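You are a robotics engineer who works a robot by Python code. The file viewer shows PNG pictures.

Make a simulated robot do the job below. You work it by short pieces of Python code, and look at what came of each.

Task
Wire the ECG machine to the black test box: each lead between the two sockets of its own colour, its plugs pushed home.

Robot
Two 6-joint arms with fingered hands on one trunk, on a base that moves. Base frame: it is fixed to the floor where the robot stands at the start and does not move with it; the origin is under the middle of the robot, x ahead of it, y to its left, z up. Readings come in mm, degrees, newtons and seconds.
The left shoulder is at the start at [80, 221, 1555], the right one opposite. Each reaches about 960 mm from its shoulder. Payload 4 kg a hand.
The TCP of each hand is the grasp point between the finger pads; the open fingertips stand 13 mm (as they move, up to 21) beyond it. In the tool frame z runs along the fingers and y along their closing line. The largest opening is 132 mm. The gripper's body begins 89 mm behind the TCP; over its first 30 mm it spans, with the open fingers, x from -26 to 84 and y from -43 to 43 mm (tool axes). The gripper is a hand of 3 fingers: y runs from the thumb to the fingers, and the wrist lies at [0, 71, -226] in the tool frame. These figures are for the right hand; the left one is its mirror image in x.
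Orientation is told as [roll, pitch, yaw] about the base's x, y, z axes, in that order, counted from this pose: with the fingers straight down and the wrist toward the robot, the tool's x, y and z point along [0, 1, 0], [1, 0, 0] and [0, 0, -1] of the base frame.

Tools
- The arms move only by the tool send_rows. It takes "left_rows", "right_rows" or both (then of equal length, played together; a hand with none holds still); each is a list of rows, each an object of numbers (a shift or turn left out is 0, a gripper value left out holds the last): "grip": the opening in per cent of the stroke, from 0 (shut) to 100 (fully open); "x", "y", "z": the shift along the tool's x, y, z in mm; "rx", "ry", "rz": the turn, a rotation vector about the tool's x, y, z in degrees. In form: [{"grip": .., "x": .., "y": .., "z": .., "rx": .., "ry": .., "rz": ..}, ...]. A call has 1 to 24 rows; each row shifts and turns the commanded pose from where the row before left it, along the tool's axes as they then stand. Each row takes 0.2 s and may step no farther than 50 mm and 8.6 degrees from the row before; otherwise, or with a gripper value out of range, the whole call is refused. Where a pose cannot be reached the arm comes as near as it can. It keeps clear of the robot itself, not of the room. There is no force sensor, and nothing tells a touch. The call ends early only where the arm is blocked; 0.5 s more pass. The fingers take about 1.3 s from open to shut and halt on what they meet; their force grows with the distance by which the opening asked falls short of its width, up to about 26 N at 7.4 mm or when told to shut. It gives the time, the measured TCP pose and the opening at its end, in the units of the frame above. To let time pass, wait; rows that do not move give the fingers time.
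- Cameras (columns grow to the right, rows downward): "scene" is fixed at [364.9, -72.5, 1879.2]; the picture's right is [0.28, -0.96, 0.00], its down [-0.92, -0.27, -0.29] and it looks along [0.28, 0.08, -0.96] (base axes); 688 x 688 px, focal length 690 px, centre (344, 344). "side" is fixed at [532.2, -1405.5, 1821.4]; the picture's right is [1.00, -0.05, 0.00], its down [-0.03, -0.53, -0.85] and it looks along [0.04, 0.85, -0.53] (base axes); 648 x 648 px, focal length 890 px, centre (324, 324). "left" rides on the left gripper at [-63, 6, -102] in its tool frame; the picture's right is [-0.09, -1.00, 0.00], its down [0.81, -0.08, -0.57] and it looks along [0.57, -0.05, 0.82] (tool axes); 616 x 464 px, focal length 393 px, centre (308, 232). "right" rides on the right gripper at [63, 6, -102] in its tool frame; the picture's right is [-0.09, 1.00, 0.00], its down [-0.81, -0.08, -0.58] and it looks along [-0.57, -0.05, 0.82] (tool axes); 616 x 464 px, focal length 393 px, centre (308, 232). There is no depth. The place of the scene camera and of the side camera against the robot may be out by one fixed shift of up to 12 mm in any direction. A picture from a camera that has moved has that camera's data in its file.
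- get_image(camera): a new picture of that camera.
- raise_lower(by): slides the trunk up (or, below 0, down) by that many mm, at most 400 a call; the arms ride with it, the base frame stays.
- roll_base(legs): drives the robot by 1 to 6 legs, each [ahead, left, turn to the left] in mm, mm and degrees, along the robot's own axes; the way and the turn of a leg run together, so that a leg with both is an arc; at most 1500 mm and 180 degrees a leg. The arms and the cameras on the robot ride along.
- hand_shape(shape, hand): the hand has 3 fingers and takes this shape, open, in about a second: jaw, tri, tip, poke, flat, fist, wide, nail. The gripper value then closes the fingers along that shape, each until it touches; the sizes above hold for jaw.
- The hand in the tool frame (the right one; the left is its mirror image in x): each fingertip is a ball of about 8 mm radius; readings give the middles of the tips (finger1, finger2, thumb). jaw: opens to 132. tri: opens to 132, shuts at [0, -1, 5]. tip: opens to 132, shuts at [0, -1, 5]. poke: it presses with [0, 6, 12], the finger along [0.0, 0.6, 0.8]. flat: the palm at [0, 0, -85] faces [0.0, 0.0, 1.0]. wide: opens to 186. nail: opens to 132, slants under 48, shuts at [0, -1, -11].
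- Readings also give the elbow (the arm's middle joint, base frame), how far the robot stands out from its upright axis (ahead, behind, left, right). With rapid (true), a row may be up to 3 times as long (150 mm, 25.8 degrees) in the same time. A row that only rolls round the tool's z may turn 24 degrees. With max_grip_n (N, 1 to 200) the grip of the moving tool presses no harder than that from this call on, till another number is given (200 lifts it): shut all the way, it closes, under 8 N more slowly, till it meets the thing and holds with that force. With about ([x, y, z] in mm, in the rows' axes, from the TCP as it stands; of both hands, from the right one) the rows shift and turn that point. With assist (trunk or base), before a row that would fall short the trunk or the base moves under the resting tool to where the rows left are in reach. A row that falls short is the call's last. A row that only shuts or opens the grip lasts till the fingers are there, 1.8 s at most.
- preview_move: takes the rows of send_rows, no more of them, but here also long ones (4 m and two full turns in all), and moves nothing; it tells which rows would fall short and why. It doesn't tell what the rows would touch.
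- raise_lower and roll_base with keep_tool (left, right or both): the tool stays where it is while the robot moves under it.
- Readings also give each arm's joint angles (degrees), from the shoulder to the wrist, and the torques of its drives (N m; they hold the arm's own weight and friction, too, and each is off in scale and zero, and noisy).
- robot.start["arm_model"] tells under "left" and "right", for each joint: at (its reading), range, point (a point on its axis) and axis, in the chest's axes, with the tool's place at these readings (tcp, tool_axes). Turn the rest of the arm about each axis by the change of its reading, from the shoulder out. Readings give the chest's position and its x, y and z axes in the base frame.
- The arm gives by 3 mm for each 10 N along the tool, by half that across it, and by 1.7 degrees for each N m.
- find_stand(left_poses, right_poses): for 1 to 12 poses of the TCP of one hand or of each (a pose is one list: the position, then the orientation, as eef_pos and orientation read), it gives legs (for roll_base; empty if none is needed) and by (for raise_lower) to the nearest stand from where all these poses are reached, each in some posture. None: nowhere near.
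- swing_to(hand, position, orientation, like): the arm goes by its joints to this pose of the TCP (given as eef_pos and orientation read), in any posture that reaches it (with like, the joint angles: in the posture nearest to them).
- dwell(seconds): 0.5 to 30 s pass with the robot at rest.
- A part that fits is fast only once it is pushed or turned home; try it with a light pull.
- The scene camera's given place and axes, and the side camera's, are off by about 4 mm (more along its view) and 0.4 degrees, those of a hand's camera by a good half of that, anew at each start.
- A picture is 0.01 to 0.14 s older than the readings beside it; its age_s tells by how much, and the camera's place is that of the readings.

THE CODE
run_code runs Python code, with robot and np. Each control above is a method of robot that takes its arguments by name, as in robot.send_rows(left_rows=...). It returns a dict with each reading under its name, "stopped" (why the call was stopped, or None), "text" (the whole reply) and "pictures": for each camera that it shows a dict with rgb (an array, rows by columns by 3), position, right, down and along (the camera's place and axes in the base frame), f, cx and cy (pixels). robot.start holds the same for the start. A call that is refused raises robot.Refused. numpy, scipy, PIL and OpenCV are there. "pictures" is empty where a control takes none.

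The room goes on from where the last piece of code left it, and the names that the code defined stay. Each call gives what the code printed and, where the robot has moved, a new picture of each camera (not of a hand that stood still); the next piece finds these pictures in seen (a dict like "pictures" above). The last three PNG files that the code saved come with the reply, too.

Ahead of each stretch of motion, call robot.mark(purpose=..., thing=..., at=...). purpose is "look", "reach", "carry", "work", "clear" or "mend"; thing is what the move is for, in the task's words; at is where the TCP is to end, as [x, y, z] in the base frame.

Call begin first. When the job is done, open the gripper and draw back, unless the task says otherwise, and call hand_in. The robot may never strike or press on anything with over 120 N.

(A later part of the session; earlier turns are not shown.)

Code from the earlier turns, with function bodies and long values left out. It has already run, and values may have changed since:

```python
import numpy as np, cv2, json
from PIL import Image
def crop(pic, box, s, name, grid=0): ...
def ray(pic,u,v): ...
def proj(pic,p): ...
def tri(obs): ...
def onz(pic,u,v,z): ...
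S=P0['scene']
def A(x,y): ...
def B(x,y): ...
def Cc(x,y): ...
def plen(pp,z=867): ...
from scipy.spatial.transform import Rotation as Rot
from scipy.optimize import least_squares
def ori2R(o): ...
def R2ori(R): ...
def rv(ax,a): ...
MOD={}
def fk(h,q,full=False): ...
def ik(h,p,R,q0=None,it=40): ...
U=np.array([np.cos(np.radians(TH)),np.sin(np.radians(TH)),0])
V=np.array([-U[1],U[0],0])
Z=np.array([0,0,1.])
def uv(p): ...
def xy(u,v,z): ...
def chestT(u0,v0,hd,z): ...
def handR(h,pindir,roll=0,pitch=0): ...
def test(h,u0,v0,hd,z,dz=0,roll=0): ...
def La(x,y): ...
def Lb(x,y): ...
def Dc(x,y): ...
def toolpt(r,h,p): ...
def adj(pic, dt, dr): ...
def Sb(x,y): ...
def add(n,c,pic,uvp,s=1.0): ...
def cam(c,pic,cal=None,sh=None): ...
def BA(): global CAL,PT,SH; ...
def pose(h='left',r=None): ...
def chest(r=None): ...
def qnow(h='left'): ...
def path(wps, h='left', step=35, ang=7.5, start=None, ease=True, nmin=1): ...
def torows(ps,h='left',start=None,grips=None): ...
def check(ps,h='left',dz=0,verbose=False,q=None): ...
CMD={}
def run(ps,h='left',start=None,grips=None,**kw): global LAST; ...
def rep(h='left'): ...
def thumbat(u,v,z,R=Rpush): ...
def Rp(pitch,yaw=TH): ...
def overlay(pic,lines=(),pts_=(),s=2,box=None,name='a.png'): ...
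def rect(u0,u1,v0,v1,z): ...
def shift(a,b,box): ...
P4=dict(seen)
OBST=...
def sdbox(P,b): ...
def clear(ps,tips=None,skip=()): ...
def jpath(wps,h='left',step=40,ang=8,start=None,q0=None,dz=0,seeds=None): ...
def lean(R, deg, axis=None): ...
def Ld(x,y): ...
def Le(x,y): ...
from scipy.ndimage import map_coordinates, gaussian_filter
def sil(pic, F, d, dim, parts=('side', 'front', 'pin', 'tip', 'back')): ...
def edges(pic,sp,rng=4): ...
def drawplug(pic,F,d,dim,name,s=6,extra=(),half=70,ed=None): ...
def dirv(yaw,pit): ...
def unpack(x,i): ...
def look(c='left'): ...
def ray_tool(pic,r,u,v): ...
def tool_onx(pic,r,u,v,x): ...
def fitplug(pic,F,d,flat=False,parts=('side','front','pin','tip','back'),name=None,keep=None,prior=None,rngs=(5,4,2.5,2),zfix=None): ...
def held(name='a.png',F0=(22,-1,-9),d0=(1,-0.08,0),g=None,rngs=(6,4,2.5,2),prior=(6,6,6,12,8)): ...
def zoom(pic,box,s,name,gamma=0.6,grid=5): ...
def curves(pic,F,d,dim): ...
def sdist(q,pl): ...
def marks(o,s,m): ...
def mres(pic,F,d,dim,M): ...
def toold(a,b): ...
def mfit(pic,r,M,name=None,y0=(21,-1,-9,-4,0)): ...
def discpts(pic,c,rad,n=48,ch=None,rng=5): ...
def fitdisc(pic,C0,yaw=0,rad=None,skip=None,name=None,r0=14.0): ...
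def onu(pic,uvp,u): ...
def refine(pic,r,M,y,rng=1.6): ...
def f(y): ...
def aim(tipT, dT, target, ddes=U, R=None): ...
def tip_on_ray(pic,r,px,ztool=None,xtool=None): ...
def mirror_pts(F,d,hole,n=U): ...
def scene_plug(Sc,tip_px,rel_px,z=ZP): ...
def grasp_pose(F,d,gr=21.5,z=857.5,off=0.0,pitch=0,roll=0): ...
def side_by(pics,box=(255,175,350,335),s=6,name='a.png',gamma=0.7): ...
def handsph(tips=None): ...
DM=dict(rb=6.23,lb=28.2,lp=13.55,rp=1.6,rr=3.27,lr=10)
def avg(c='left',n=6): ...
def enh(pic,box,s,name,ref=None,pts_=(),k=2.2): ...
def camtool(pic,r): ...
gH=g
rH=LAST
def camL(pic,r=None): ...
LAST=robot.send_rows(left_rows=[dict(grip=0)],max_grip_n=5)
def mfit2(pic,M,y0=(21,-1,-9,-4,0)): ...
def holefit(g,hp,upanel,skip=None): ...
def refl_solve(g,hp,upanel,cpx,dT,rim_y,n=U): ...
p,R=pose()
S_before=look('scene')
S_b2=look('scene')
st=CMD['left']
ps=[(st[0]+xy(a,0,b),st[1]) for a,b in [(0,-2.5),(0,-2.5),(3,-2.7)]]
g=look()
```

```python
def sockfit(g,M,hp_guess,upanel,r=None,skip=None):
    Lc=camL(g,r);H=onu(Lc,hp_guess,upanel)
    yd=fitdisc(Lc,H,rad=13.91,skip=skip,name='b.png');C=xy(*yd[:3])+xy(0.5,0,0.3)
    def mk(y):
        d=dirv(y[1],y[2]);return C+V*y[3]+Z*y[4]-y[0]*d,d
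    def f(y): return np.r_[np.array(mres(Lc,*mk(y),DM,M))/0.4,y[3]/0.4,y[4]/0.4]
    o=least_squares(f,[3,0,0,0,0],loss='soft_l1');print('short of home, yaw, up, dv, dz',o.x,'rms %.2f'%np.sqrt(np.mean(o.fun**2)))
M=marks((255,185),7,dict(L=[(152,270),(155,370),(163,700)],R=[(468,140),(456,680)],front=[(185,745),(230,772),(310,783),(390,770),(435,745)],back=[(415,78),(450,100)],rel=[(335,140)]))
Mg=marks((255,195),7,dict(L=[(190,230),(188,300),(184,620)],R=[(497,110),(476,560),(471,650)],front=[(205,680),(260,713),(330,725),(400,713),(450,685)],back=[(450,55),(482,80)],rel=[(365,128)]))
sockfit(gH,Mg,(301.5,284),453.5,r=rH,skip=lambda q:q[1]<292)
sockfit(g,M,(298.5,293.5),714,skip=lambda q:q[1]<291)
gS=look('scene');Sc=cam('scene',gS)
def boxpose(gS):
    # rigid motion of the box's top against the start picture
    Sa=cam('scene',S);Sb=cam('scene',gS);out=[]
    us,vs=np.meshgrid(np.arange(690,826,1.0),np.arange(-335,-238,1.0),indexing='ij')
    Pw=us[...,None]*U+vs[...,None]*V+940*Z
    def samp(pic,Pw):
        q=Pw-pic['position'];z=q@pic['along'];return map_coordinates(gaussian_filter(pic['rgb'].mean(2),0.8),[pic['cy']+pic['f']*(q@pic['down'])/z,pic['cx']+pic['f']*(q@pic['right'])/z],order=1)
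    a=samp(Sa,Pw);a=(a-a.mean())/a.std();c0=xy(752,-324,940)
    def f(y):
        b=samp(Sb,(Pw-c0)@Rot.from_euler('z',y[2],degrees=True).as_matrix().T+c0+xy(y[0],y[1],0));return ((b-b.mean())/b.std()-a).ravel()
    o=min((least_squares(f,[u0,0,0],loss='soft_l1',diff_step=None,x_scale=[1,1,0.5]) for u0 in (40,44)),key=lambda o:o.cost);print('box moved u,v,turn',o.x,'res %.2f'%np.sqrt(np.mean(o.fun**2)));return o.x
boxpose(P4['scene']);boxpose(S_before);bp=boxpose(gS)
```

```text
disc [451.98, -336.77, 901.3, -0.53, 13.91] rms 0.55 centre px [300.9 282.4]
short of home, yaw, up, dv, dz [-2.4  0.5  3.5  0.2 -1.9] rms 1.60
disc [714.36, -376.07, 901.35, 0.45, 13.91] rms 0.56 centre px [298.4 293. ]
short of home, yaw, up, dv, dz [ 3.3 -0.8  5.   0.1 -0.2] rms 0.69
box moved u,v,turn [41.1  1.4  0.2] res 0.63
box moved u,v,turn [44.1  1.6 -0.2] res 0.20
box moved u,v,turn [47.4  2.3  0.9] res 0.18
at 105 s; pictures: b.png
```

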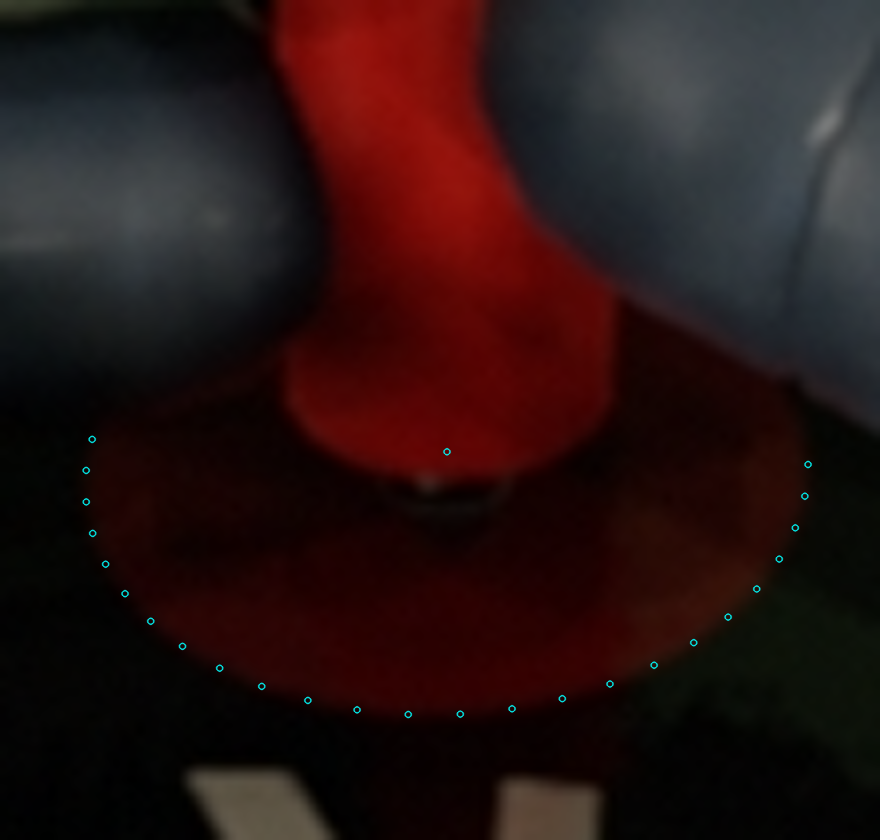

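```python
st=CMD['left']
ps=[(st[0]+xy(0,0,b),st[1]) for b in (1.2,2.4,3.4,4.4)]
robot.mark(purpose='mend',thing='red lead',at=list(pose()[0]+xy(4,0,2)))
run(ps,start=st)
g=look();zoom(g,(255,185,355,365),7,'a.png',gamma=0.6)
bp=boxpose(look('scene'))
```

```text
t 105.7 uv [ 692.4 -377.   892.6] ori [-2.8, -4.7, -81.6] gap 4.1 err [-6.35, -1.83, -1.5] rot [-0.29, -0.42, 0.21] 
  q [-13.6, 24.9, 0.0, 48.9, -33.6, -86.3, -71.8] tq [1.19, 24.18, -0.66, 9.06, -1.84, 1.65, 1.06] tips [[-11.5, 10.0, -10.1], [11.6, 11.2, -9.0], [0.1, -9.2, -13.8]] chest z 1579.1
box moved u,v,turn [48.5  2.5  1.4] res 0.18
at 106 s; pictures: scene, side, a.png
```

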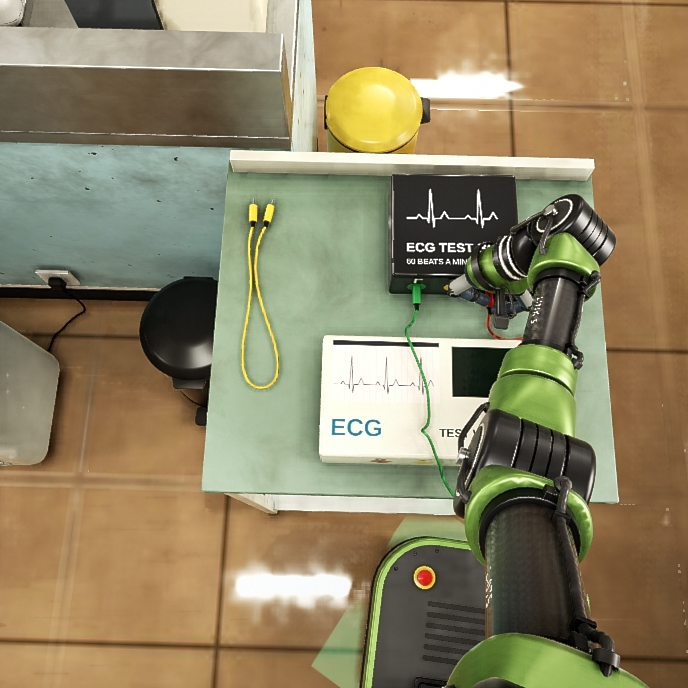

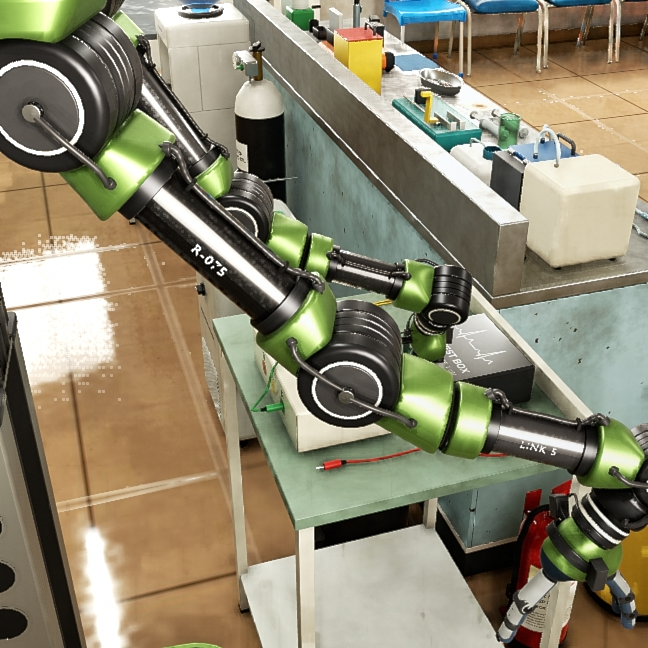

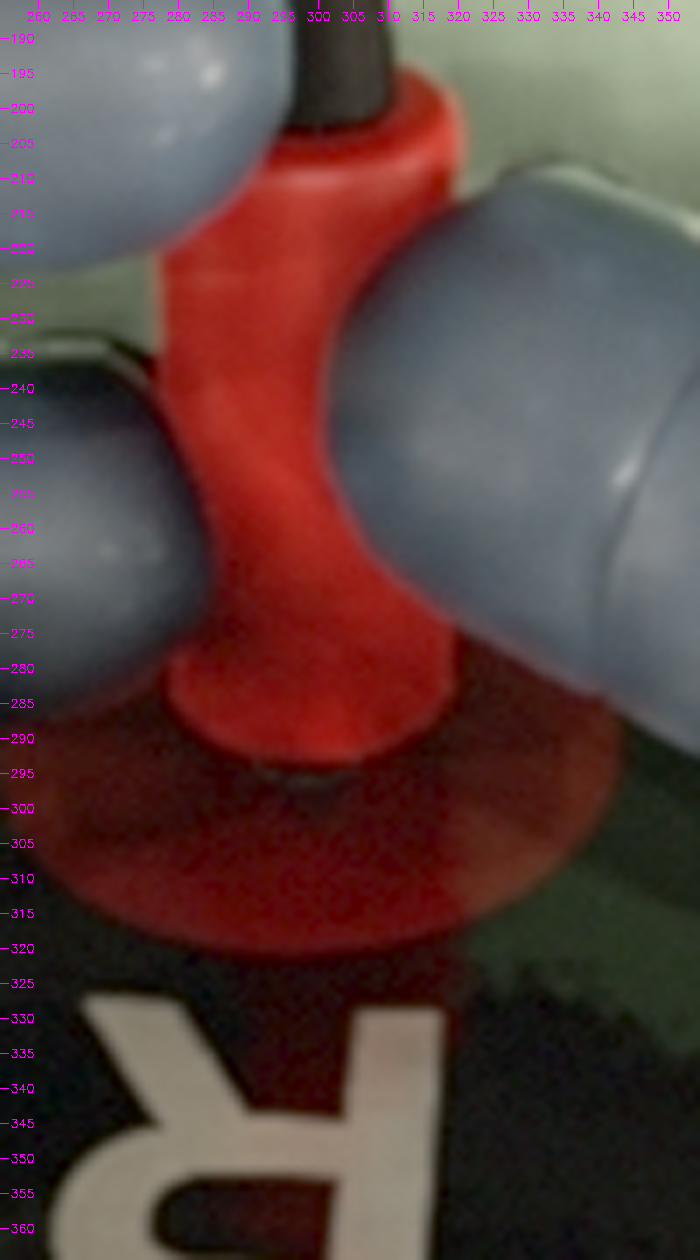

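```python
st=CMD['left']
ps=[(st[0]+xy(a,b,c),st[1]) for a,b,c in [(-4,-0.7,-1),(-8,-1.2,-1.7),(-13,-1.2,-1.7),(-19,-1.2,-1.7),(-23,-1.2,-1.7)]]
robot.mark(purpose='mend',thing='red lead',at=list(ps[-1][0]))
run(ps,start=st)
g=look();zoom(g,(255,185,355,375),7,'a.png',gamma=0.7)
bp=boxpose(look('scene'))
print({k:LAST[k] for k in LAST if k.startswith('right')},LAST['chest position'],LAST['left_elbow'])
```

```text
t 107.4 uv [ 675.8 -378.7  894. ] ori [-2.3, -4.8, -81.6] gap 1.3 err [-0.0, -2.29, 1.6] rot [-0.39, 0.08, 0.22] 
  q [-14.5, 20.6, 0.0, 55.9, -33.4, -88.6, -72.3] tq [-1.17, 12.84, -0.36, 4.0, -0.26, -1.11, -0.24] tips [[-11.0, 2.6, -14.4], [12.1, 9.6, -10.7], [0.3, -6.5, -14.5]] chest z 1579.6
box moved u,v,turn [48.5  2.5  1.4] res 0.18
{'right_eef_pos': [850.2, -733.7, 969.9], 'right_orientation': [0.1, 0.1, 8.7], 'right_finger_gap': 131.8, 'right_shape': 'jaw', 'right_fingertips': [[11.6, 73.5, 5.2], [-12.6, 74.0, 4.8], [-0.2, -75.1, 4.3]], 'right_joint angles': [17.7, 37.2, 0.0, 41.0, -12.6, -116.2, -19.4], 'right_joint torques': [-0.03, 13.41, 0.96, 5.6, 0.08, -0.8, 0.1], 'right_elbow': [592.1, -672.0, 1304.1]} [233.8, -425.7, 1579.6] [443.3, -212.0, 1245.7]
at 107 s; pictures: scene, left, side, a.png
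```

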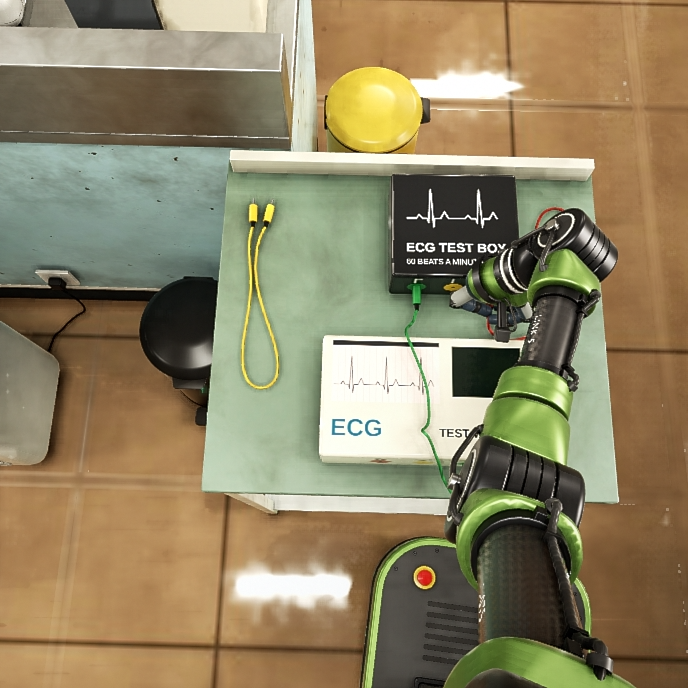

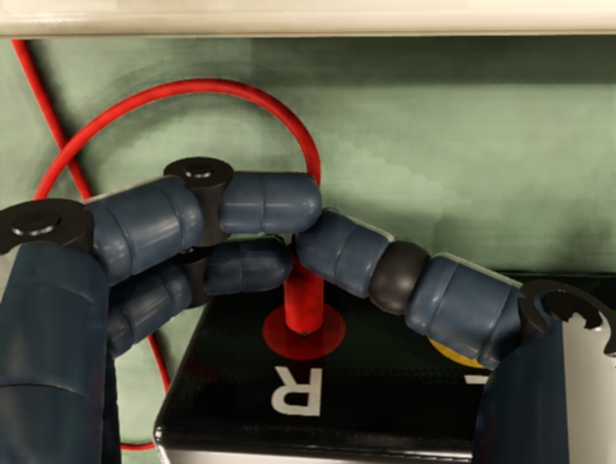

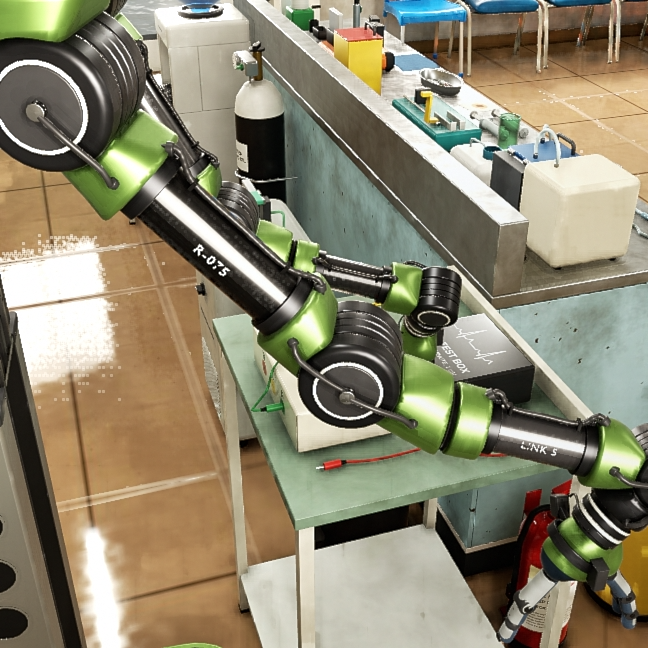

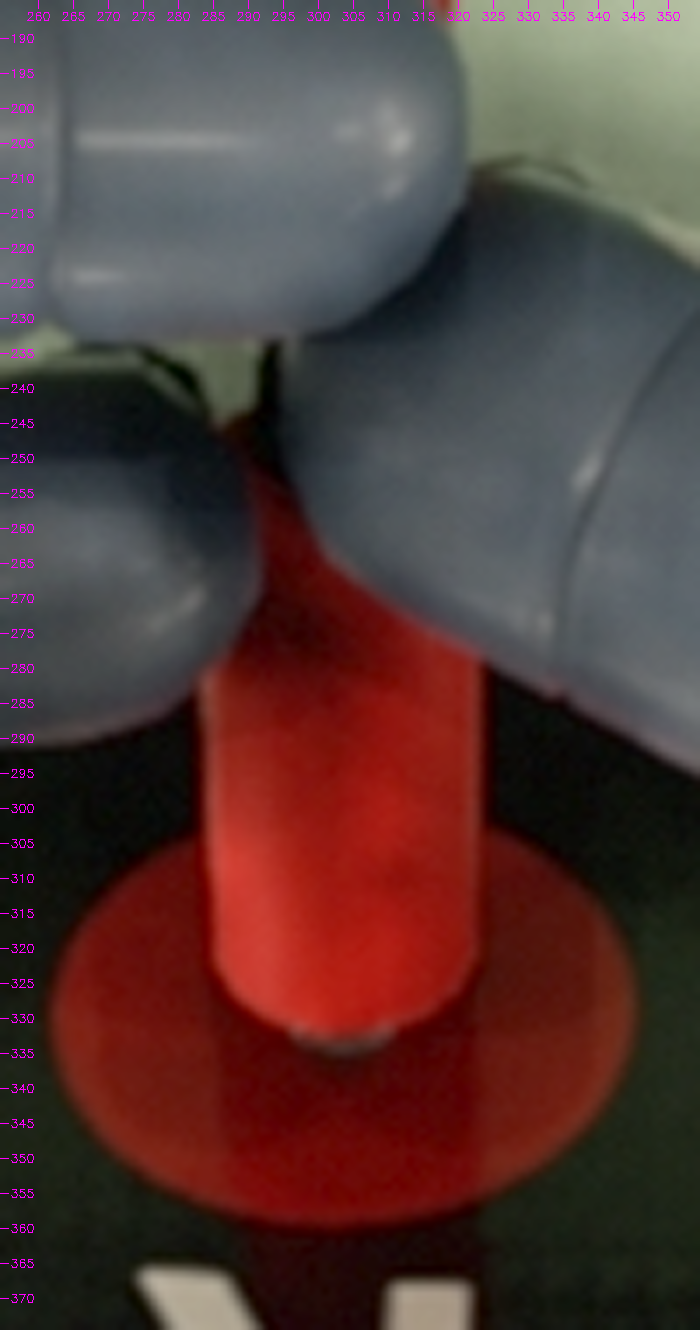

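```python
OBST['box']=(715,887,-417,-228,860,941)
c,Rc=chest()
def armpts(h,p,R,zs,q0):
    cc=c.copy();cc[2]=zs
    q,e,m=ik(h,Rc.T@(p-cc),Rc.T@R,q0,60);_,_,ps_,_=fk(h,q,True);return q,e,m,cc+ps_@Rc.T
for zs in (1400,1370,1340):
    out=[]
    for nm,(u,v,z,yw,ro) in {'bR':(690,-377,891,-5,-12),'bY':(670,-321,891,-5,-12),'bYhi':(665,-300,960,-5,-18),'y2':(838,-48,856,-11,-2)}.items():
        q,e,m,P_=armpts('left',xy(u,v,z),handR('left',yw,ro),zs,[-10,30,60,-35,-100,-70]);out.append((nm,round(e),round(m),uv(P_[2]).round().tolist()))
    print(zs,out)
def rightR(az,el,spin):
    z=dirv(az,-el);x=U-(U@z)*z;x/=np.linalg.norm(x);R=np.array([x,np.cross(z,x),z]).T
    return R@Rot.from_euler('z',spin,degrees=True).as_matrix()
def body(h,p,R,P_):
    s=[]
    for k in np.linspace(0,1,8): s.append([*(P_[2]*(1-k)+P_[4]*k),62 if k in(0,1) else 48])
    sg=-1 if h=='left' else 1
    for a in [[0,5,-135,48],[0,35,-180,42],[sg*68,6,-106,19],[0,0,-100,40],[0,45,-47,25],[0,-50,-47,14],[0,0,-10,22]]: s.append([*(p+R@np.array(a[:3])),a[3]])
    return np.array(s)
zs=1360
pl,Rl=xy(695,-377,891),handR('left',-5,-12);ql,e,m,Pl=armpts('left',pl,Rl,zs,[-10,30,60,-35,-100,-70]);BL=body('left',pl,Rl,Pl)
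F2T=np.array([-12,8,5.])
for az in (20,35,50):
  for el in (40,50):
    R=rightR(az,el,0);p=xy(899,-380,928)-R@F2T
    q,e,m,P_=armpts('right',p,R,zs,[-15,50,40,0,-50,100]);B=body('right',p,R,P_)
    dd=(np.linalg.norm(B[:,None,:3]-BL[None,:,:3],axis=2)-B[:,None,3]-BL[None,:,3]).min()
    Pw=np.c_[B[:,:3]@U,B[:,:3]@V,B[:,2]];db=(sdbox(Pw,OBST['box'])-B[:,3])[:-3].min()
    print(az,el,'err %.0f margin %.0f'%(e,m),q.round(),'arm gap %.0f box gap %.0f'%(dd,db),'wrist',uv(P_[4]).round())
```

```text
1400 [('bR', 0, 4, [365.0, -303.0, 1057.0]), ('bY', 0, 5, [339.0, -282.0, 1045.0]), ('bYhi', 0, -4, [355.0, -271.0, 1050.0]), ('y2', 0, 36, [501.0, -189.0, 1163.0])]
1370 [('bR', 0, 0, [371.0, -305.0, 1030.0]), ('bY', 0, 1, [347.0, -283.0, 1018.0]), ('bYhi', 0, -8, [368.0, -272.0, 1025.0]), ('y2', 0, 40, [494.0, -191.0, 1125.0])]
1340 [('bR', 0, -4, [380.0, -307.0, 1004.0]), ('bY', 0, -3, [357.0, -285.0, 992.0]), ('bYhi', 0, -12, [382.0, -273.0, 1002.0]), ('y2', 0, 36, [492.0, -191.0, 1092.0])]
20 40 err 0 margin 52 [-25.  38.  54.  64. -39.  68.] arm gap 7 box gap 26 wrist [ 741. -502. 1061.]
20 50 err 0 margin 46 [-25.  44.  48.  54. -47.  78.] arm gap 1 box gap 37 wrist [ 769. -493. 1094.]
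35 40 err 0 margin 44 [-21.  41.  46.  82. -46.  62.] arm gap 50 box gap 26 wrist [ 764. -537. 1047.]
35 50 err 0 margin 39 [-22.  47.  41.  68. -51.  73.] arm gap 39 box gap 37 wrist [ 788. -524. 1083.]
50 40 err 0 margin 24 [-18.  51.  26.  95. -56.  55.] arm gap 81 box gap 28 wrist [ 796. -566. 1038.]
50 50 err 0 margin 16 [-19.  58.  18.  82. -56.  61.] arm gap 65 box gap 37 wrist [ 815. -549. 1075.]
at 107 s; pictures: none, as the robot has not moved
```

```python
for zs in (1440,1425,1410):
    out=[]
    for nm,(u,v,z,yw,ro,pi) in {'bR12':(690,-377,891,-5,-12,0),'bR18':(690,-377,891,-5,-18,0),'bY12':(670,-321,891,-5,-12,0),'bYhi':(665,-300,955,-8,-14,8),'y2':(838,-36,856,-11,-2,0),'y1':(838,-10,856,0,-4,0)}.items():
        q,e,m,P_=armpts('left',xy(u,v,z),handR('left',yw,ro,pi),zs,[-10,30,60,-35,-100,-70]);out.append((nm,round(e),round(m)))
    print(zs,out)
    pl,Rl=xy(697,-377,891),handR('left',-5,-14);ql,e,m,Pl=armpts('left',pl,Rl,zs,[-10,30,60,-35,-100,-70]);BL=body('left',pl,Rl,Pl)
    for az,el,vv in [(28,40,-385),(33,40,-385),(30,45,-390),(35,35,-390)]:
        R=rightR(az,el,0);p=xy(903,vv,928)-R@F2T
        q,e,m,P_=armpts('right',p,R,zs,[-15,50,40,60,-50,70]);B=body('right',p,R,P_)
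        dd=(np.linalg.norm(B[:,None,:3]-BL[None,:,:3],axis=2)-B[:,None,3]-BL[None,:,3]).min()
        Pw=np.c_[B[:,:3]@U,B[:,:3]@V,B[:,2]];db=(sdbox(Pw,OBST['box'])-B[:,3])[:-3].min()
        print('  ',az,el,'err %.0f margin %.0f'%(e,m),q.round(),'arm gap %.0f box gap %.0f'%(dd,db))
```

```text
1440 [('bR12', 0, 9), ('bR18', 0, 10), ('bY12', 0, 10), ('bYhi', 0, 9), ('y2', 3, 13), ('y1', 22, 33)]
   28 40 err 2 margin 10 [-22.  52.  12. 104. -42.  26.] arm gap 41 box gap 26
   33 40 err 8 margin 22 [-21.  46.  24.  99. -44.  36.] arm gap 51 box gap 26
   30 45 err 5 margin 15 [-22.  51.  17.  92. -43.  39.] arm gap 43 box gap 32
   35 35 err 80 margin 14 [-20.  48.  16. 113. -48.  25.] arm gap 65 box gap 22
1425 [('bR12', 0, 7), ('bR18', 0, 8), ('bY12', 0, 8), ('bYhi', 0, 6), ('y2', 0, 22), ('y1', 17, -2)]
   28 40 err 0 margin 25 [-22.  46.  27.  94. -41.  39.] arm gap 42 box gap 26
   33 40 err 0 margin 12 [-21.  52.  14. 102. -46.  31.] arm gap 56 box gap 26
   30 45 err 0 margin 21 [-21.  49.  23.  87. -44.  45.] arm gap 45 box gap 32
   35 35 err 3 margin 7 [-20.  52.   9. 114. -50.  22.] arm gap 65 box gap 22
1410 [('bR12', 0, 5), ('bR18', 0, 6), ('bY12', 0, 6), ('bYhi', 0, 4), ('y2', 0, 30), ('y1', 7, 1)]
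   28 40 err 0 margin 33 [-22.  43.  35.  88. -41.  46.] arm gap 42 box gap 26
   33 40 err 0 margin 27 [-21.  46.  29.  94. -45.  44.] arm gap 56 box gap 26
   30 45 err 0 margin 30 [-21.  46.  32.  81. -44.  53.] arm gap 45 box gap 32
   35 35 err 0 margin 24 [-20.  45.  26. 106. -47.  34.] arm gap 65 box gap 22
at 107 s; pictures: none, as the robot has not moved
```

```python
gS=look('scene');gD=look('side');gL=look('left')
Image.fromarray(cv2.resize(gS['rgb'],None,fx=1.6,fy=1.6,interpolation=cv2.INTER_CUBIC)).save('a.png')
Image.fromarray(cv2.resize(gD['rgb'],None,fx=1.6,fy=1.6,interpolation=cv2.INTER_CUBIC)).save('b.png')
Image.fromarray(cv2.resize(gL['rgb'],None,fx=1.8,fy=1.8,interpolation=cv2.INTER_CUBIC)).save('c.png')
print(CMD)
```

```text
{'left': (array([ 748.8, -193.9,  892.4]), array([[ 1. ,  0.1, -0. ],
       [ 0.1, -1. , -0.1],
       [-0. ,  0.1, -1. ]]))}
at 107 s; pictures: a.png, b.png, c.png
```

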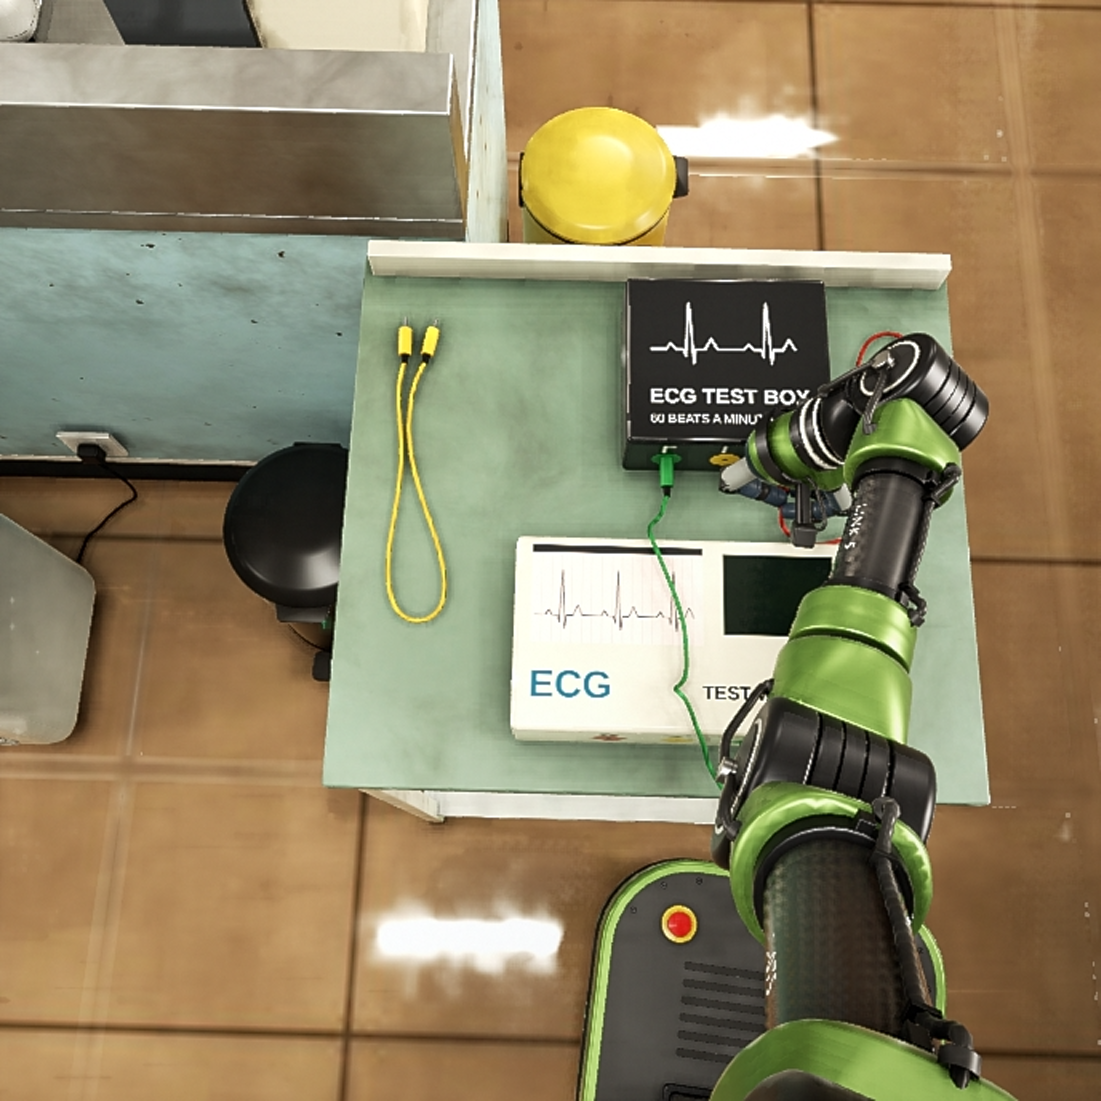

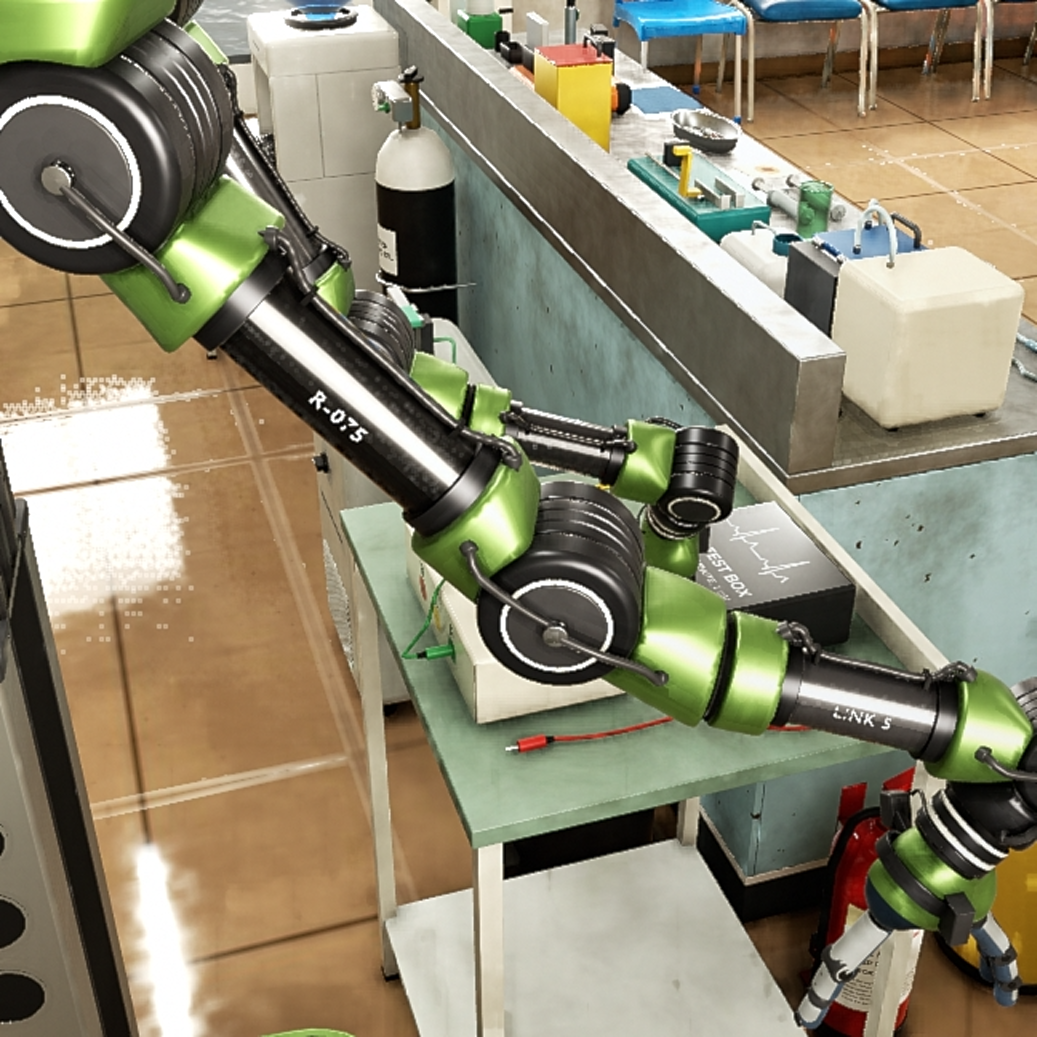

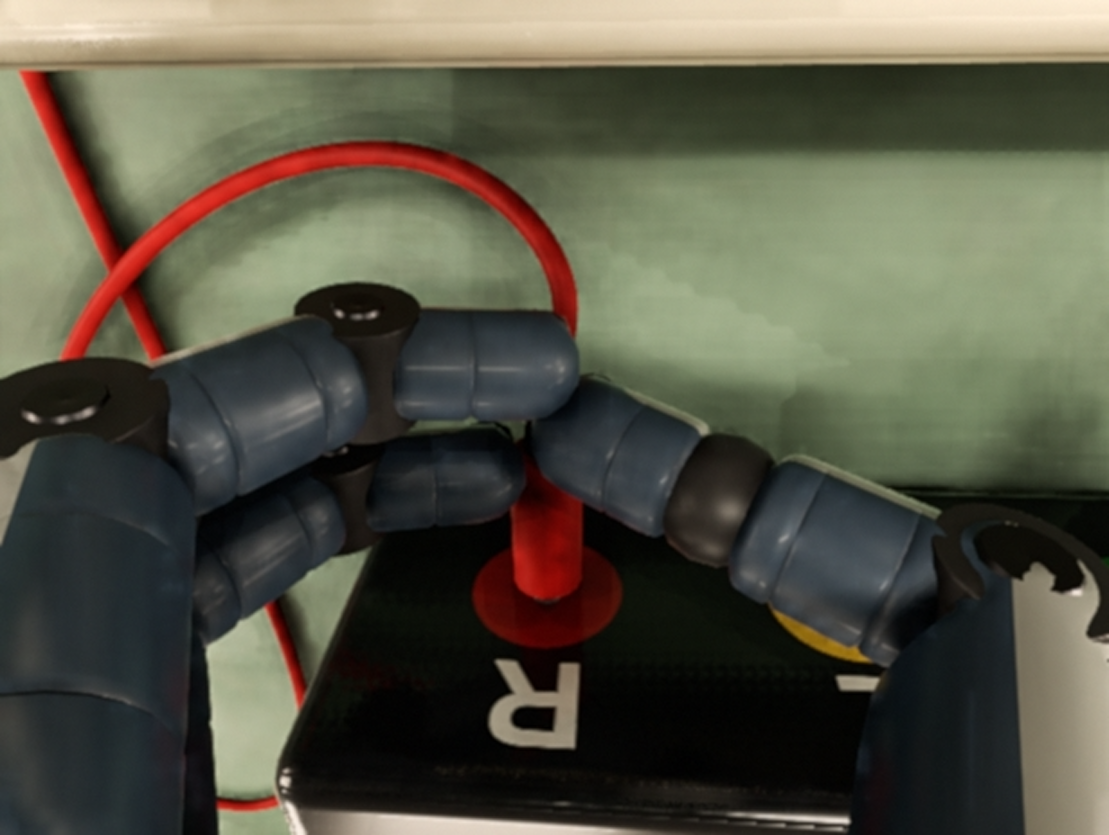

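```python
bp=boxpose(gS)
c,Rc=chest()
def rsph():
    s=[]
    for x,y0,y1 in ((12,8,41),(-12,8,41),(0,-9,-41)):
        for z in np.arange(5,-41,-5): s.append([x,y0,z,8 if z>-20 else 9.5])
        for k in np.linspace(0.15,1,6): s.append([x,y0+(y1-y0)*k,-40-60*k,12])
    s+=[[0,0,-110,42],[0,5,-135,48],[0,35,-180,42],[68,6,-106,19],[0,71,-226,62]]
    return np.array(s,float)
def clearR(ps,verbose=True):
    s=rsph();out={}
    for i,(p,R) in enumerate(ps):
        Pw=(p+s[:,:3]@R.T);Pw=np.c_[Pw@U,Pw@V,Pw[:,2]]
        for k,b in OBST.items():
            d=sdbox(Pw,b)-s[:,3];j=d.argmin()
            if k not in out or d[j]<out[k][0]: out[k]=(round(float(d[j]),1),i,s[j,:3].round().tolist())
    if verbose: print('clearR',out)
    return out
def gapLR(pl,Rl,pr,Rr,zs,ql,qr):
    ql,el,ml,Pl=armpts('left',pl,Rl,zs,ql);qr,er,mr,Pr=armpts('right',pr,Rr,zs,qr)
    A=body('left',pl,Rl,Pl);B=body('right',pr,Rr,Pr)
    D=np.linalg.norm(A[:,None,:3]-B[None,:,:3],axis=2)-A[:,None,3]-B[None,:,3]
    return D.min(),ql,ml,el,qr,mr,er
Fr=xy(712.7,-376,900.7)
def gripL(F,yaw,roll,pitch=0,fT=(21.5,-1.5,-9)):
    R=handR('left',yaw,roll,pitch);return F-R@np.array(fT),R
F2T=np.array([-12,8,5.])
def hook(v,az,el,spin=0,eng=16,off=0,ue=888.5):
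    R=rightR(az,el,spin);z=R[:,2];n=np.cross(z,V);n/=np.linalg.norm(n);n*=np.sign(n[2])
    tip=xy(ue,v,941)+(8+off)*n+eng*z
    return tip-R@F2T,R,n
for zs in (1420,):
  for roll in (-12,-14):
    pl,Rl=gripL(Fr,-3.6,roll)
    for az,el,spin in ((29,42,0),(29,46,0),(29,50,0),(33,46,0),(25,46,0),(25,50,0),(29,46,15),(29,46,-15),(22,55,0),(22,55,15)):
        pr,Rr,n=hook(-392,az,el,spin)
        g,ql,ml,e1,qr,mr,e2=gapLR(pl,Rl,pr,Rr,zs,qnow('left'),np.array([-22,46,28,90,-42,42.]))
        print(zs,roll,az,el,spin,'gap %.0f'%g,'mL %.1f'%ml,'mR %.1f err %.1f'%(mr,e2),qr.round(),clearR([(pr,Rr)],False)['box'],clearR([(pr,Rr)],False)['rail'][0])
print(MOD['right']['rg'])
```

```text
box moved u,v,turn [48.5  2.5  1.4] res 0.18
1420 -12 29 42 0 gap 36 mL 5.7 mR 29.3 err 0.0 [-22.  45.  31.  87. -42.  47.] (1.3, 0, [-12.0, 8.0, -10.0]) 26.9
1420 -12 29 46 0 gap 33 mL 5.7 mR 26.3 err 0.0 [-22.  48.  28.  81. -43.  52.] (1.3, 0, [-12.0, 8.0, -10.0]) 26.0
1420 -12 29 50 0 gap 32 mL 5.7 mR 20.3 err 0.0 [-22.  52.  22.  77. -44.  55.] (1.4, 0, [-12.0, 8.0, -10.0]) 25.2
1420 -12 33 46 0 gap 43 mL 5.7 mR 20.1 err 0.0 [-21.  51.  22.  86. -45.  48.] (1.4, 0, [-12.0, 8.0, -10.0]) 26.1
1420 -12 25 46 0 gap 23 mL 5.7 mR 30.2 err 0.0 [-23.  46.  32.  76. -42.  55.] (1.3, 0, [-12.0, 8.0, -10.0]) 26.0
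1420 -12 25 50 0 gap 23 mL 5.7 mR 25.2 err 0.0 [-23.  50.  27.  71. -43.  58.] (1.4, 0, [-12.0, 8.0, -10.0]) 25.2
1420 -12 29 46 15 gap 27 mL 5.7 mR 31.8 err 0.0 [-23.  44.  34.  87. -35.  60.] (1.3, 0, [-12.0, 8.0, -10.0]) 26.0
1420 -12 29 46 -15 gap 37 mL 5.7 mR 17.4 err 0.0 [-22.  54.  19.  75. -50.  42.] (1.3, 0, [-12.0, 8.0, -10.0]) 26.0
1420 -12 22 55 0 gap 18 mL 5.7 mR 12.1 err 0.0 [-24.  58.  14.  68. -42.  58.] (1.4, 0, [-12.0, 8.0, -10.0]) 24.3
1420 -12 22 55 15 gap 11 mL 5.7 mR 27.2 err 0.0 [-24.  50.  29.  67. -36.  75.] (1.4, 0, [-12.0, 8.0, -10.0]) 24.3
1420 -14 29 42 0 gap 42 mL 6.1 mR 29.3 err 0.0 [-22.  45.  31.  87. -42.  47.] (1.3, 0, [-12.0, 8.0, -10.0]) 26.9
1420 -14 29 46 0 gap 39 mL 6.1 mR 26.3 err 0.0 [-22.  48.  28.  81. -43.  52.] (1.3, 0, [-12.0, 8.0, -10.0]) 26.0
1420 -14 29 50 0 gap 38 mL 6.1 mR 20.3 err 0.0 [-22.  52.  22.  77. -44.  55.] (1.4, 0, [-12.0, 8.0, -10.0]) 25.2
1420 -14 33 46 0 gap 50 mL 6.1 mR 20.1 err 0.0 [-21.  51.  22.  86. -45.  48.] (1.4, 0, [-12.0, 8.0, -10.0]) 26.1
1420 -14 25 46 0 gap 29 mL 6.1 mR 30.2 err 0.0 [-23.  46.  32.  76. -42.  55.] (1.3, 0, [-12.0, 8.0, -10.0]) 26.0
1420 -14 25 50 0 gap 29 mL 6.1 mR 25.2 err 0.0 [-23.  50.  27.  71. -43.  58.] (1.4, 0, [-12.0, 8.0, -10.0]) 25.2
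1420 -14 29 46 15 gap 33 mL 6.1 mR 31.8 err 0.0 [-23.  44.  34.  87. -35.  60.] (1.3, 0, [-12.0, 8.0, -10.0]) 26.0
1420 -14 29 46 -15 gap 43 mL 6.1 mR 17.4 err 0.0 [-22.  54.  19.  75. -50.  42.] (1.3, 0, [-12.0, 8.0, -10.0]) 26.0
1420 -14 22 55 0 gap 25 mL 6.1 mR 12.1 err 0.0 [-24.  58.  14.  68. -42.  58.] (1.4, 0, [-12.0, 8.0, -10.0]) 24.3
1420 -14 22 55 15 gap 16 mL 6.1 mR 27.2 err 0.0 [-24.  50.  29.  67. -36.  75.] (1.4, 0, [-12.0, 8.0, -10.0]) 24.3
[[-107.  107.]
 [ -66.  124.]
 [   2.  147.]
 [-164.  164.]
 [-115.  115.]
 [-172.  172.]]
at 107 s; pictures: none, as the robot has not moved
```

```python
Sc=cam('scene',gS)
zoom(gS,(380,160,530,300),7,'a.png',gamma=0.6,grid=10)
for px in [(395,174.8),(510,176),(392,273),(450,274)]:
    print(px,uv(onz(Sc,*px,941)))
pl,Rl=gripL(Fr,-3.6,-13)
hoverL=(pl+17*Z-2*U,Rl)
prH,RrH,nH=hook(-392,32,46)
preR=(prH+26*nH+14*Z,RrH)
DZ=-160
c,Rc=chest()
qR_end,e,m=ik('right',Rc.T@(preR[0]-DZ*Z-c),Rc.T@preR[1],np.array([-22,46,28,90,-42,42.]),80);print(qR_end,e,m)
psR=jpath([(preR[0]-DZ*Z,preR[1])],'right',step=46,ang=8,seeds={1:qR_end})
check(psR,'right');clearR(psR)
p0,R0=CMD['left']
n=len(psR)
mv=path([(p0+9*Z+1*U,p0*0+R0 if False else R0),hoverL],start=CMD['left'],step=7,ang=3)
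psL=[CMD['left']]*3+mv;psL+= [hoverL]*(n-len(psL))
check(psL);print(len(psL),len(psR))
ql=qnow('left');qr=qnow('right')
for (a,A),(b,B) in zip(psL,psR):
    g,ql,ml,e1,qr,mr,e2=gapLR(a,A,b,B,c[2],ql,qr);print(uv(a),uv(b),'gap %.0f'%g,qr.round(),'%.0f'%mr)
for dz in np.linspace(0,DZ,9):
    g,ql,ml,e1,qr,mr,e2=gapLR(*hoverL,psR[-1][0]+dz*Z,psR[-1][1],c[2]+dz,ql,qr);print(dz,'gap %.0f'%g,'mL %.1f'%ml,ql.round())
clearR([preR]);clear(psL,skip=())
```

```text
(395, 174.8) [ 877.6 -230.8  941. ]
(510, 176) [ 881.2 -404.4  941. ]
(392, 273) [ 718.1 -228.2  941. ]
(450, 274) [ 719.2 -312.   941. ]
[-20.9  56.2  17.1  85.1 -45.3  48.4] 0.03425521087877559 15.106418085862238
wp 0 err 0.0 margin -0.4 [  17.6   38.2   39.   -12.4 -115.4  -19.1]
check: rows 18 margin 1.6 max joint step 6.3 err 0.0 end q [-20.9  56.3  17.1  85.2 -45.3  48.3]
clearR {'ecg': (290.3, 10, [0.0, -41.0, -100.0]), 'box': (160.5, 13, [-12.0, 8.0, 5.0]), 'rail': (135.4, 9, [0.0, -9.0, 5.0]), 'table': (171.6, 8, [0.0, -9.0, 5.0])}
check: rows 18 margin 25.4 max joint step 2.3 err 0.0 end q [-10.3  19.4  61.2 -26.3 -87.2 -74.5]
18 18
[ 675.8 -376.4  892.4] [ 655.4 -911.1  968.7] gap 337 [  16.   39.   38.  -10. -113.  -17.] 2
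[ 675.8 -376.4  892.4] [ 689.3 -882.9  968.3] gap 312 [  14.   40.   37.   -4. -109.  -13.] 6
[ 675.8 -376.4  892.4] [ 721.6 -853.   970.5] gap 287 [  12.   41.   36.    2. -105.   -9.] 10
[ 675.9 -376.4  895.5] [ 752.1 -821.4  975.2] gap 264 [  10.   42.   35.    7. -101.   -5.] 14
[ 676.8 -376.4  901.5] [ 780.6 -788.6  982.2] gap 242 [  8.  43.  33.  13. -97.  -1.] 18
[ 678.7 -376.6  904.8] [ 807.2 -754.6  991.3] gap 230 [  5.  44.  32.  19. -93.   2.] 22
[ 682.  -377.   907.5] [ 831.6 -719.6 1002.3] gap 219 [  3.  45.  31.  25. -89.   7.] 26
[ 686.4 -377.7  909.1] [ 853.9 -683.8 1015.2] gap 209 [  1.  46.  29.  31. -85.  11.] 27
[ 689.  -378.1  909.3] [ 873.9 -647.2 1029.5] gap 195 [ -2.  47.  28.  37. -80.  15.] 26
[ 689.  -378.1  909.3] [ 891.3 -610.3 1044.9] gap 168 [ -4.  48.  27.  43. -76.  19.] 25
[ 689.  -378.1  909.3] [ 905.1 -575.1 1060.2] gap 145 [ -7.  50.  25.  49. -71.  24.] 23
[ 689.  -378.1  909.3] [ 915.8 -541.9 1074.8] gap 126 [ -9.  51.  24.  55. -67.  28.] 22
[ 689.  -378.1  909.3] [ 923.6 -510.3 1088.7] gap 110 [-11.  52.  23.  61. -63.  32.] 21
[ 689.  -378.1  909.3] [ 928.9 -480.2 1101.5] gap 98 [-14.  53.  21.  67. -59.  36.] 19
[ 689.  -378.1  909.3] [ 931.9 -451.4 1113.3] gap 89 [-16.  54.  20.  72. -55.  39.] 18
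[ 689.  -378.1  909.3] [ 932.9 -423.8 1124.2] gap 84 [-18.  55.  19.  77. -51.  43.] 17
[ 689.  -378.1  909.3] [ 932.  -397.1 1134. ] gap 81 [-20.  56.  18.  83. -47.  47.] 16
[ 689.  -378.1  909.3] [ 931.  -384.  1138.6] gap 81 [-21.  56.  17.  85. -45.  48.] 15
0.0 gap 81 mL 27.8 [-10.  19.  61. -26. -87. -74.]
-20.0 gap 72 mL 24.3 [-10.  18.  66. -26. -91. -76.]
-40.0 gap 66 mL 21.0 [-10.  18.  70. -26. -94. -78.]
-60.0 gap 61 mL 17.9 [-10.  17.  74. -26. -97. -79.]
-80.0 gap 55 mL 14.8 [ -10.   17.   78.  -27. -100.  -81.]
-100.0 gap 51 mL 11.8 [ -10.   17.   81.  -27. -103.  -82.]
-120.0 gap 49 mL 9.0 [ -10.   17.   84.  -27. -106.  -84.]
-140.0 gap 50 mL 6.1 [ -10.   18.   87.  -28. -109.  -86.]
-160.0 gap 49 mL 3.4 [ -10.   18.   90.  -28. -112.  -87.]
clearR {'ecg': (199.3, 0, [0.0, 71.0, -226.0]), 'box': (36.0, 0, [-12.0, 8.0, 0.0]), 'rail': (52.0, 0, [-12.0, 8.0, 5.0]), 'table': (96.0, 0, [-12.0, 8.0, 5.0])}
clear {'ecg': (28.4, 2, [-11.0, 41.0, -47.0]), 'box': (5.4, 8, [12.0, 30.0, -21.0]), 'rail': (204.4, 0, [48.0, 0.0, -120.0]), 'table': (34.3, 2, [12.0, 10.0, -11.0])}
at 107 s; pictures: a.png
```

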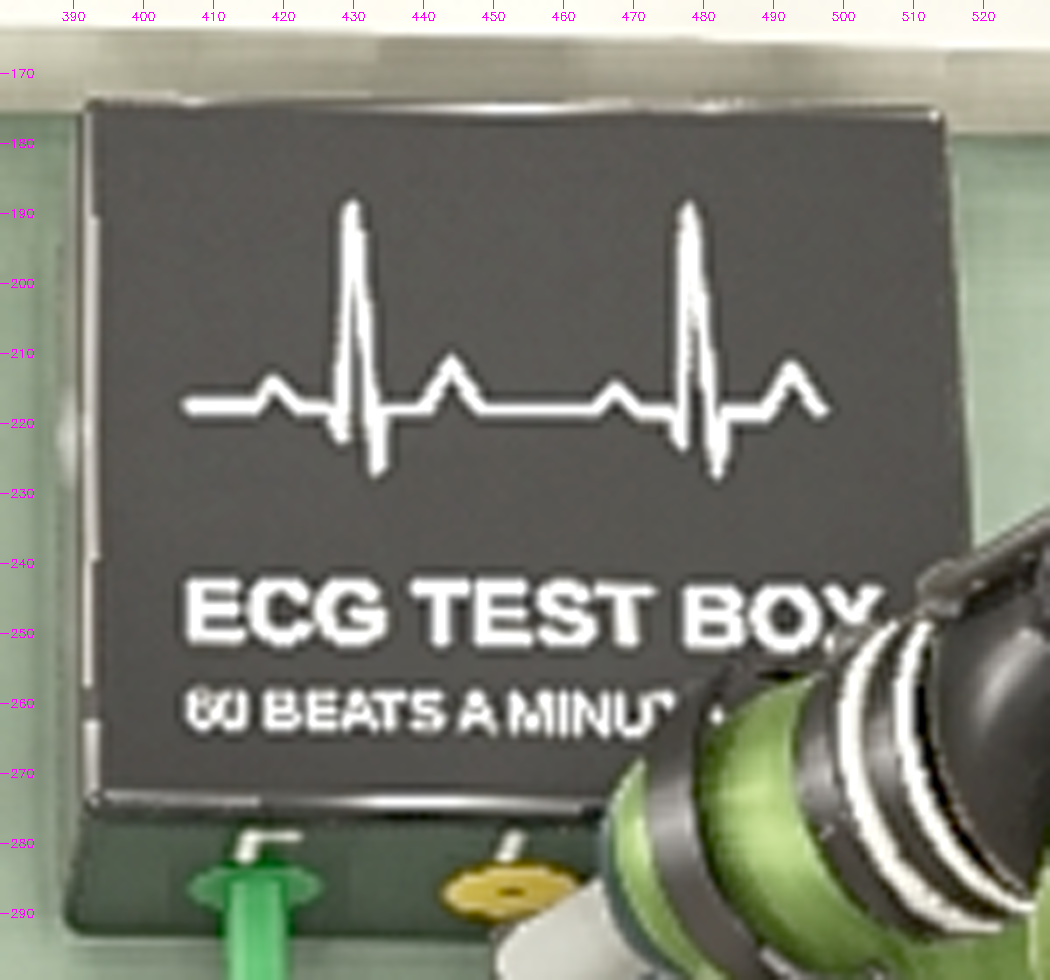

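```python
def run2(psL,psR,startL=None,startR=None,gL=None,gR=None,dry=False,**kw):
    global LAST
    rl=torows(psL,'left',startL,gL);rr=torows(psR,'right',startR,gR)
    if dry:
        print(robot.preview_move(left_rows=rl,right_rows=rr)['text']);return
    LAST=robot.send_rows(left_rows=rl,right_rows=rr,**kw)
    if LAST['stopped']: print('STOPPED',LAST['stopped'])
    CMD['left']=psL[-1];CMD['right']=psR[-1];rep('left');rep('right')
OBST['box']=(715,884,-415,-226,860,941)
pl,Rl=gripL(Fr,-3.6,-13,0,(22.5,-1.5,-9))
hoverL=(pl+16*Z-2*U,handR('left',-3.6,-13,4))
prH,RrH,nH=hook(-392,32,46,ue=884.5)
preR=(prH+22*nH+12*Z,RrH)
psR=jpath([(preR[0]-DZ*Z,preR[1])],'right',step=46,ang=8,seeds={1:qR_end})
mv=path([(p0+9*Z+1*U,R0),hoverL],start=CMD['left'],step=7,ang=3)
psL=[CMD['left']]*3+mv;psL+= [hoverL]*(len(psR)-len(psL))
n=len(psR)
pv=robot.preview_move(left_rows=torows(psL,'left',CMD['left']),right_rows=torows(psR,'right'));print(pv['text'])
```

```text
wp 0 err 0.0 margin -0.4 [  17.6   38.2   39.   -12.4 -115.4  -19.1]
every row is in reach
left fingertips at the last pose, as now bent (base frame): [[747.0, -196.0, 922.0], [772.0, -198.0, 922.0], [757.0, -184.0, 920.0]]
right fingertips at the last pose, as now bent (base frame): [[1018.0, -200.0, 1102.0], [998.0, -198.0, 1090.0], [974.0, -71.0, 1164.0]]
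at 107 s; pictures: scene, side
```

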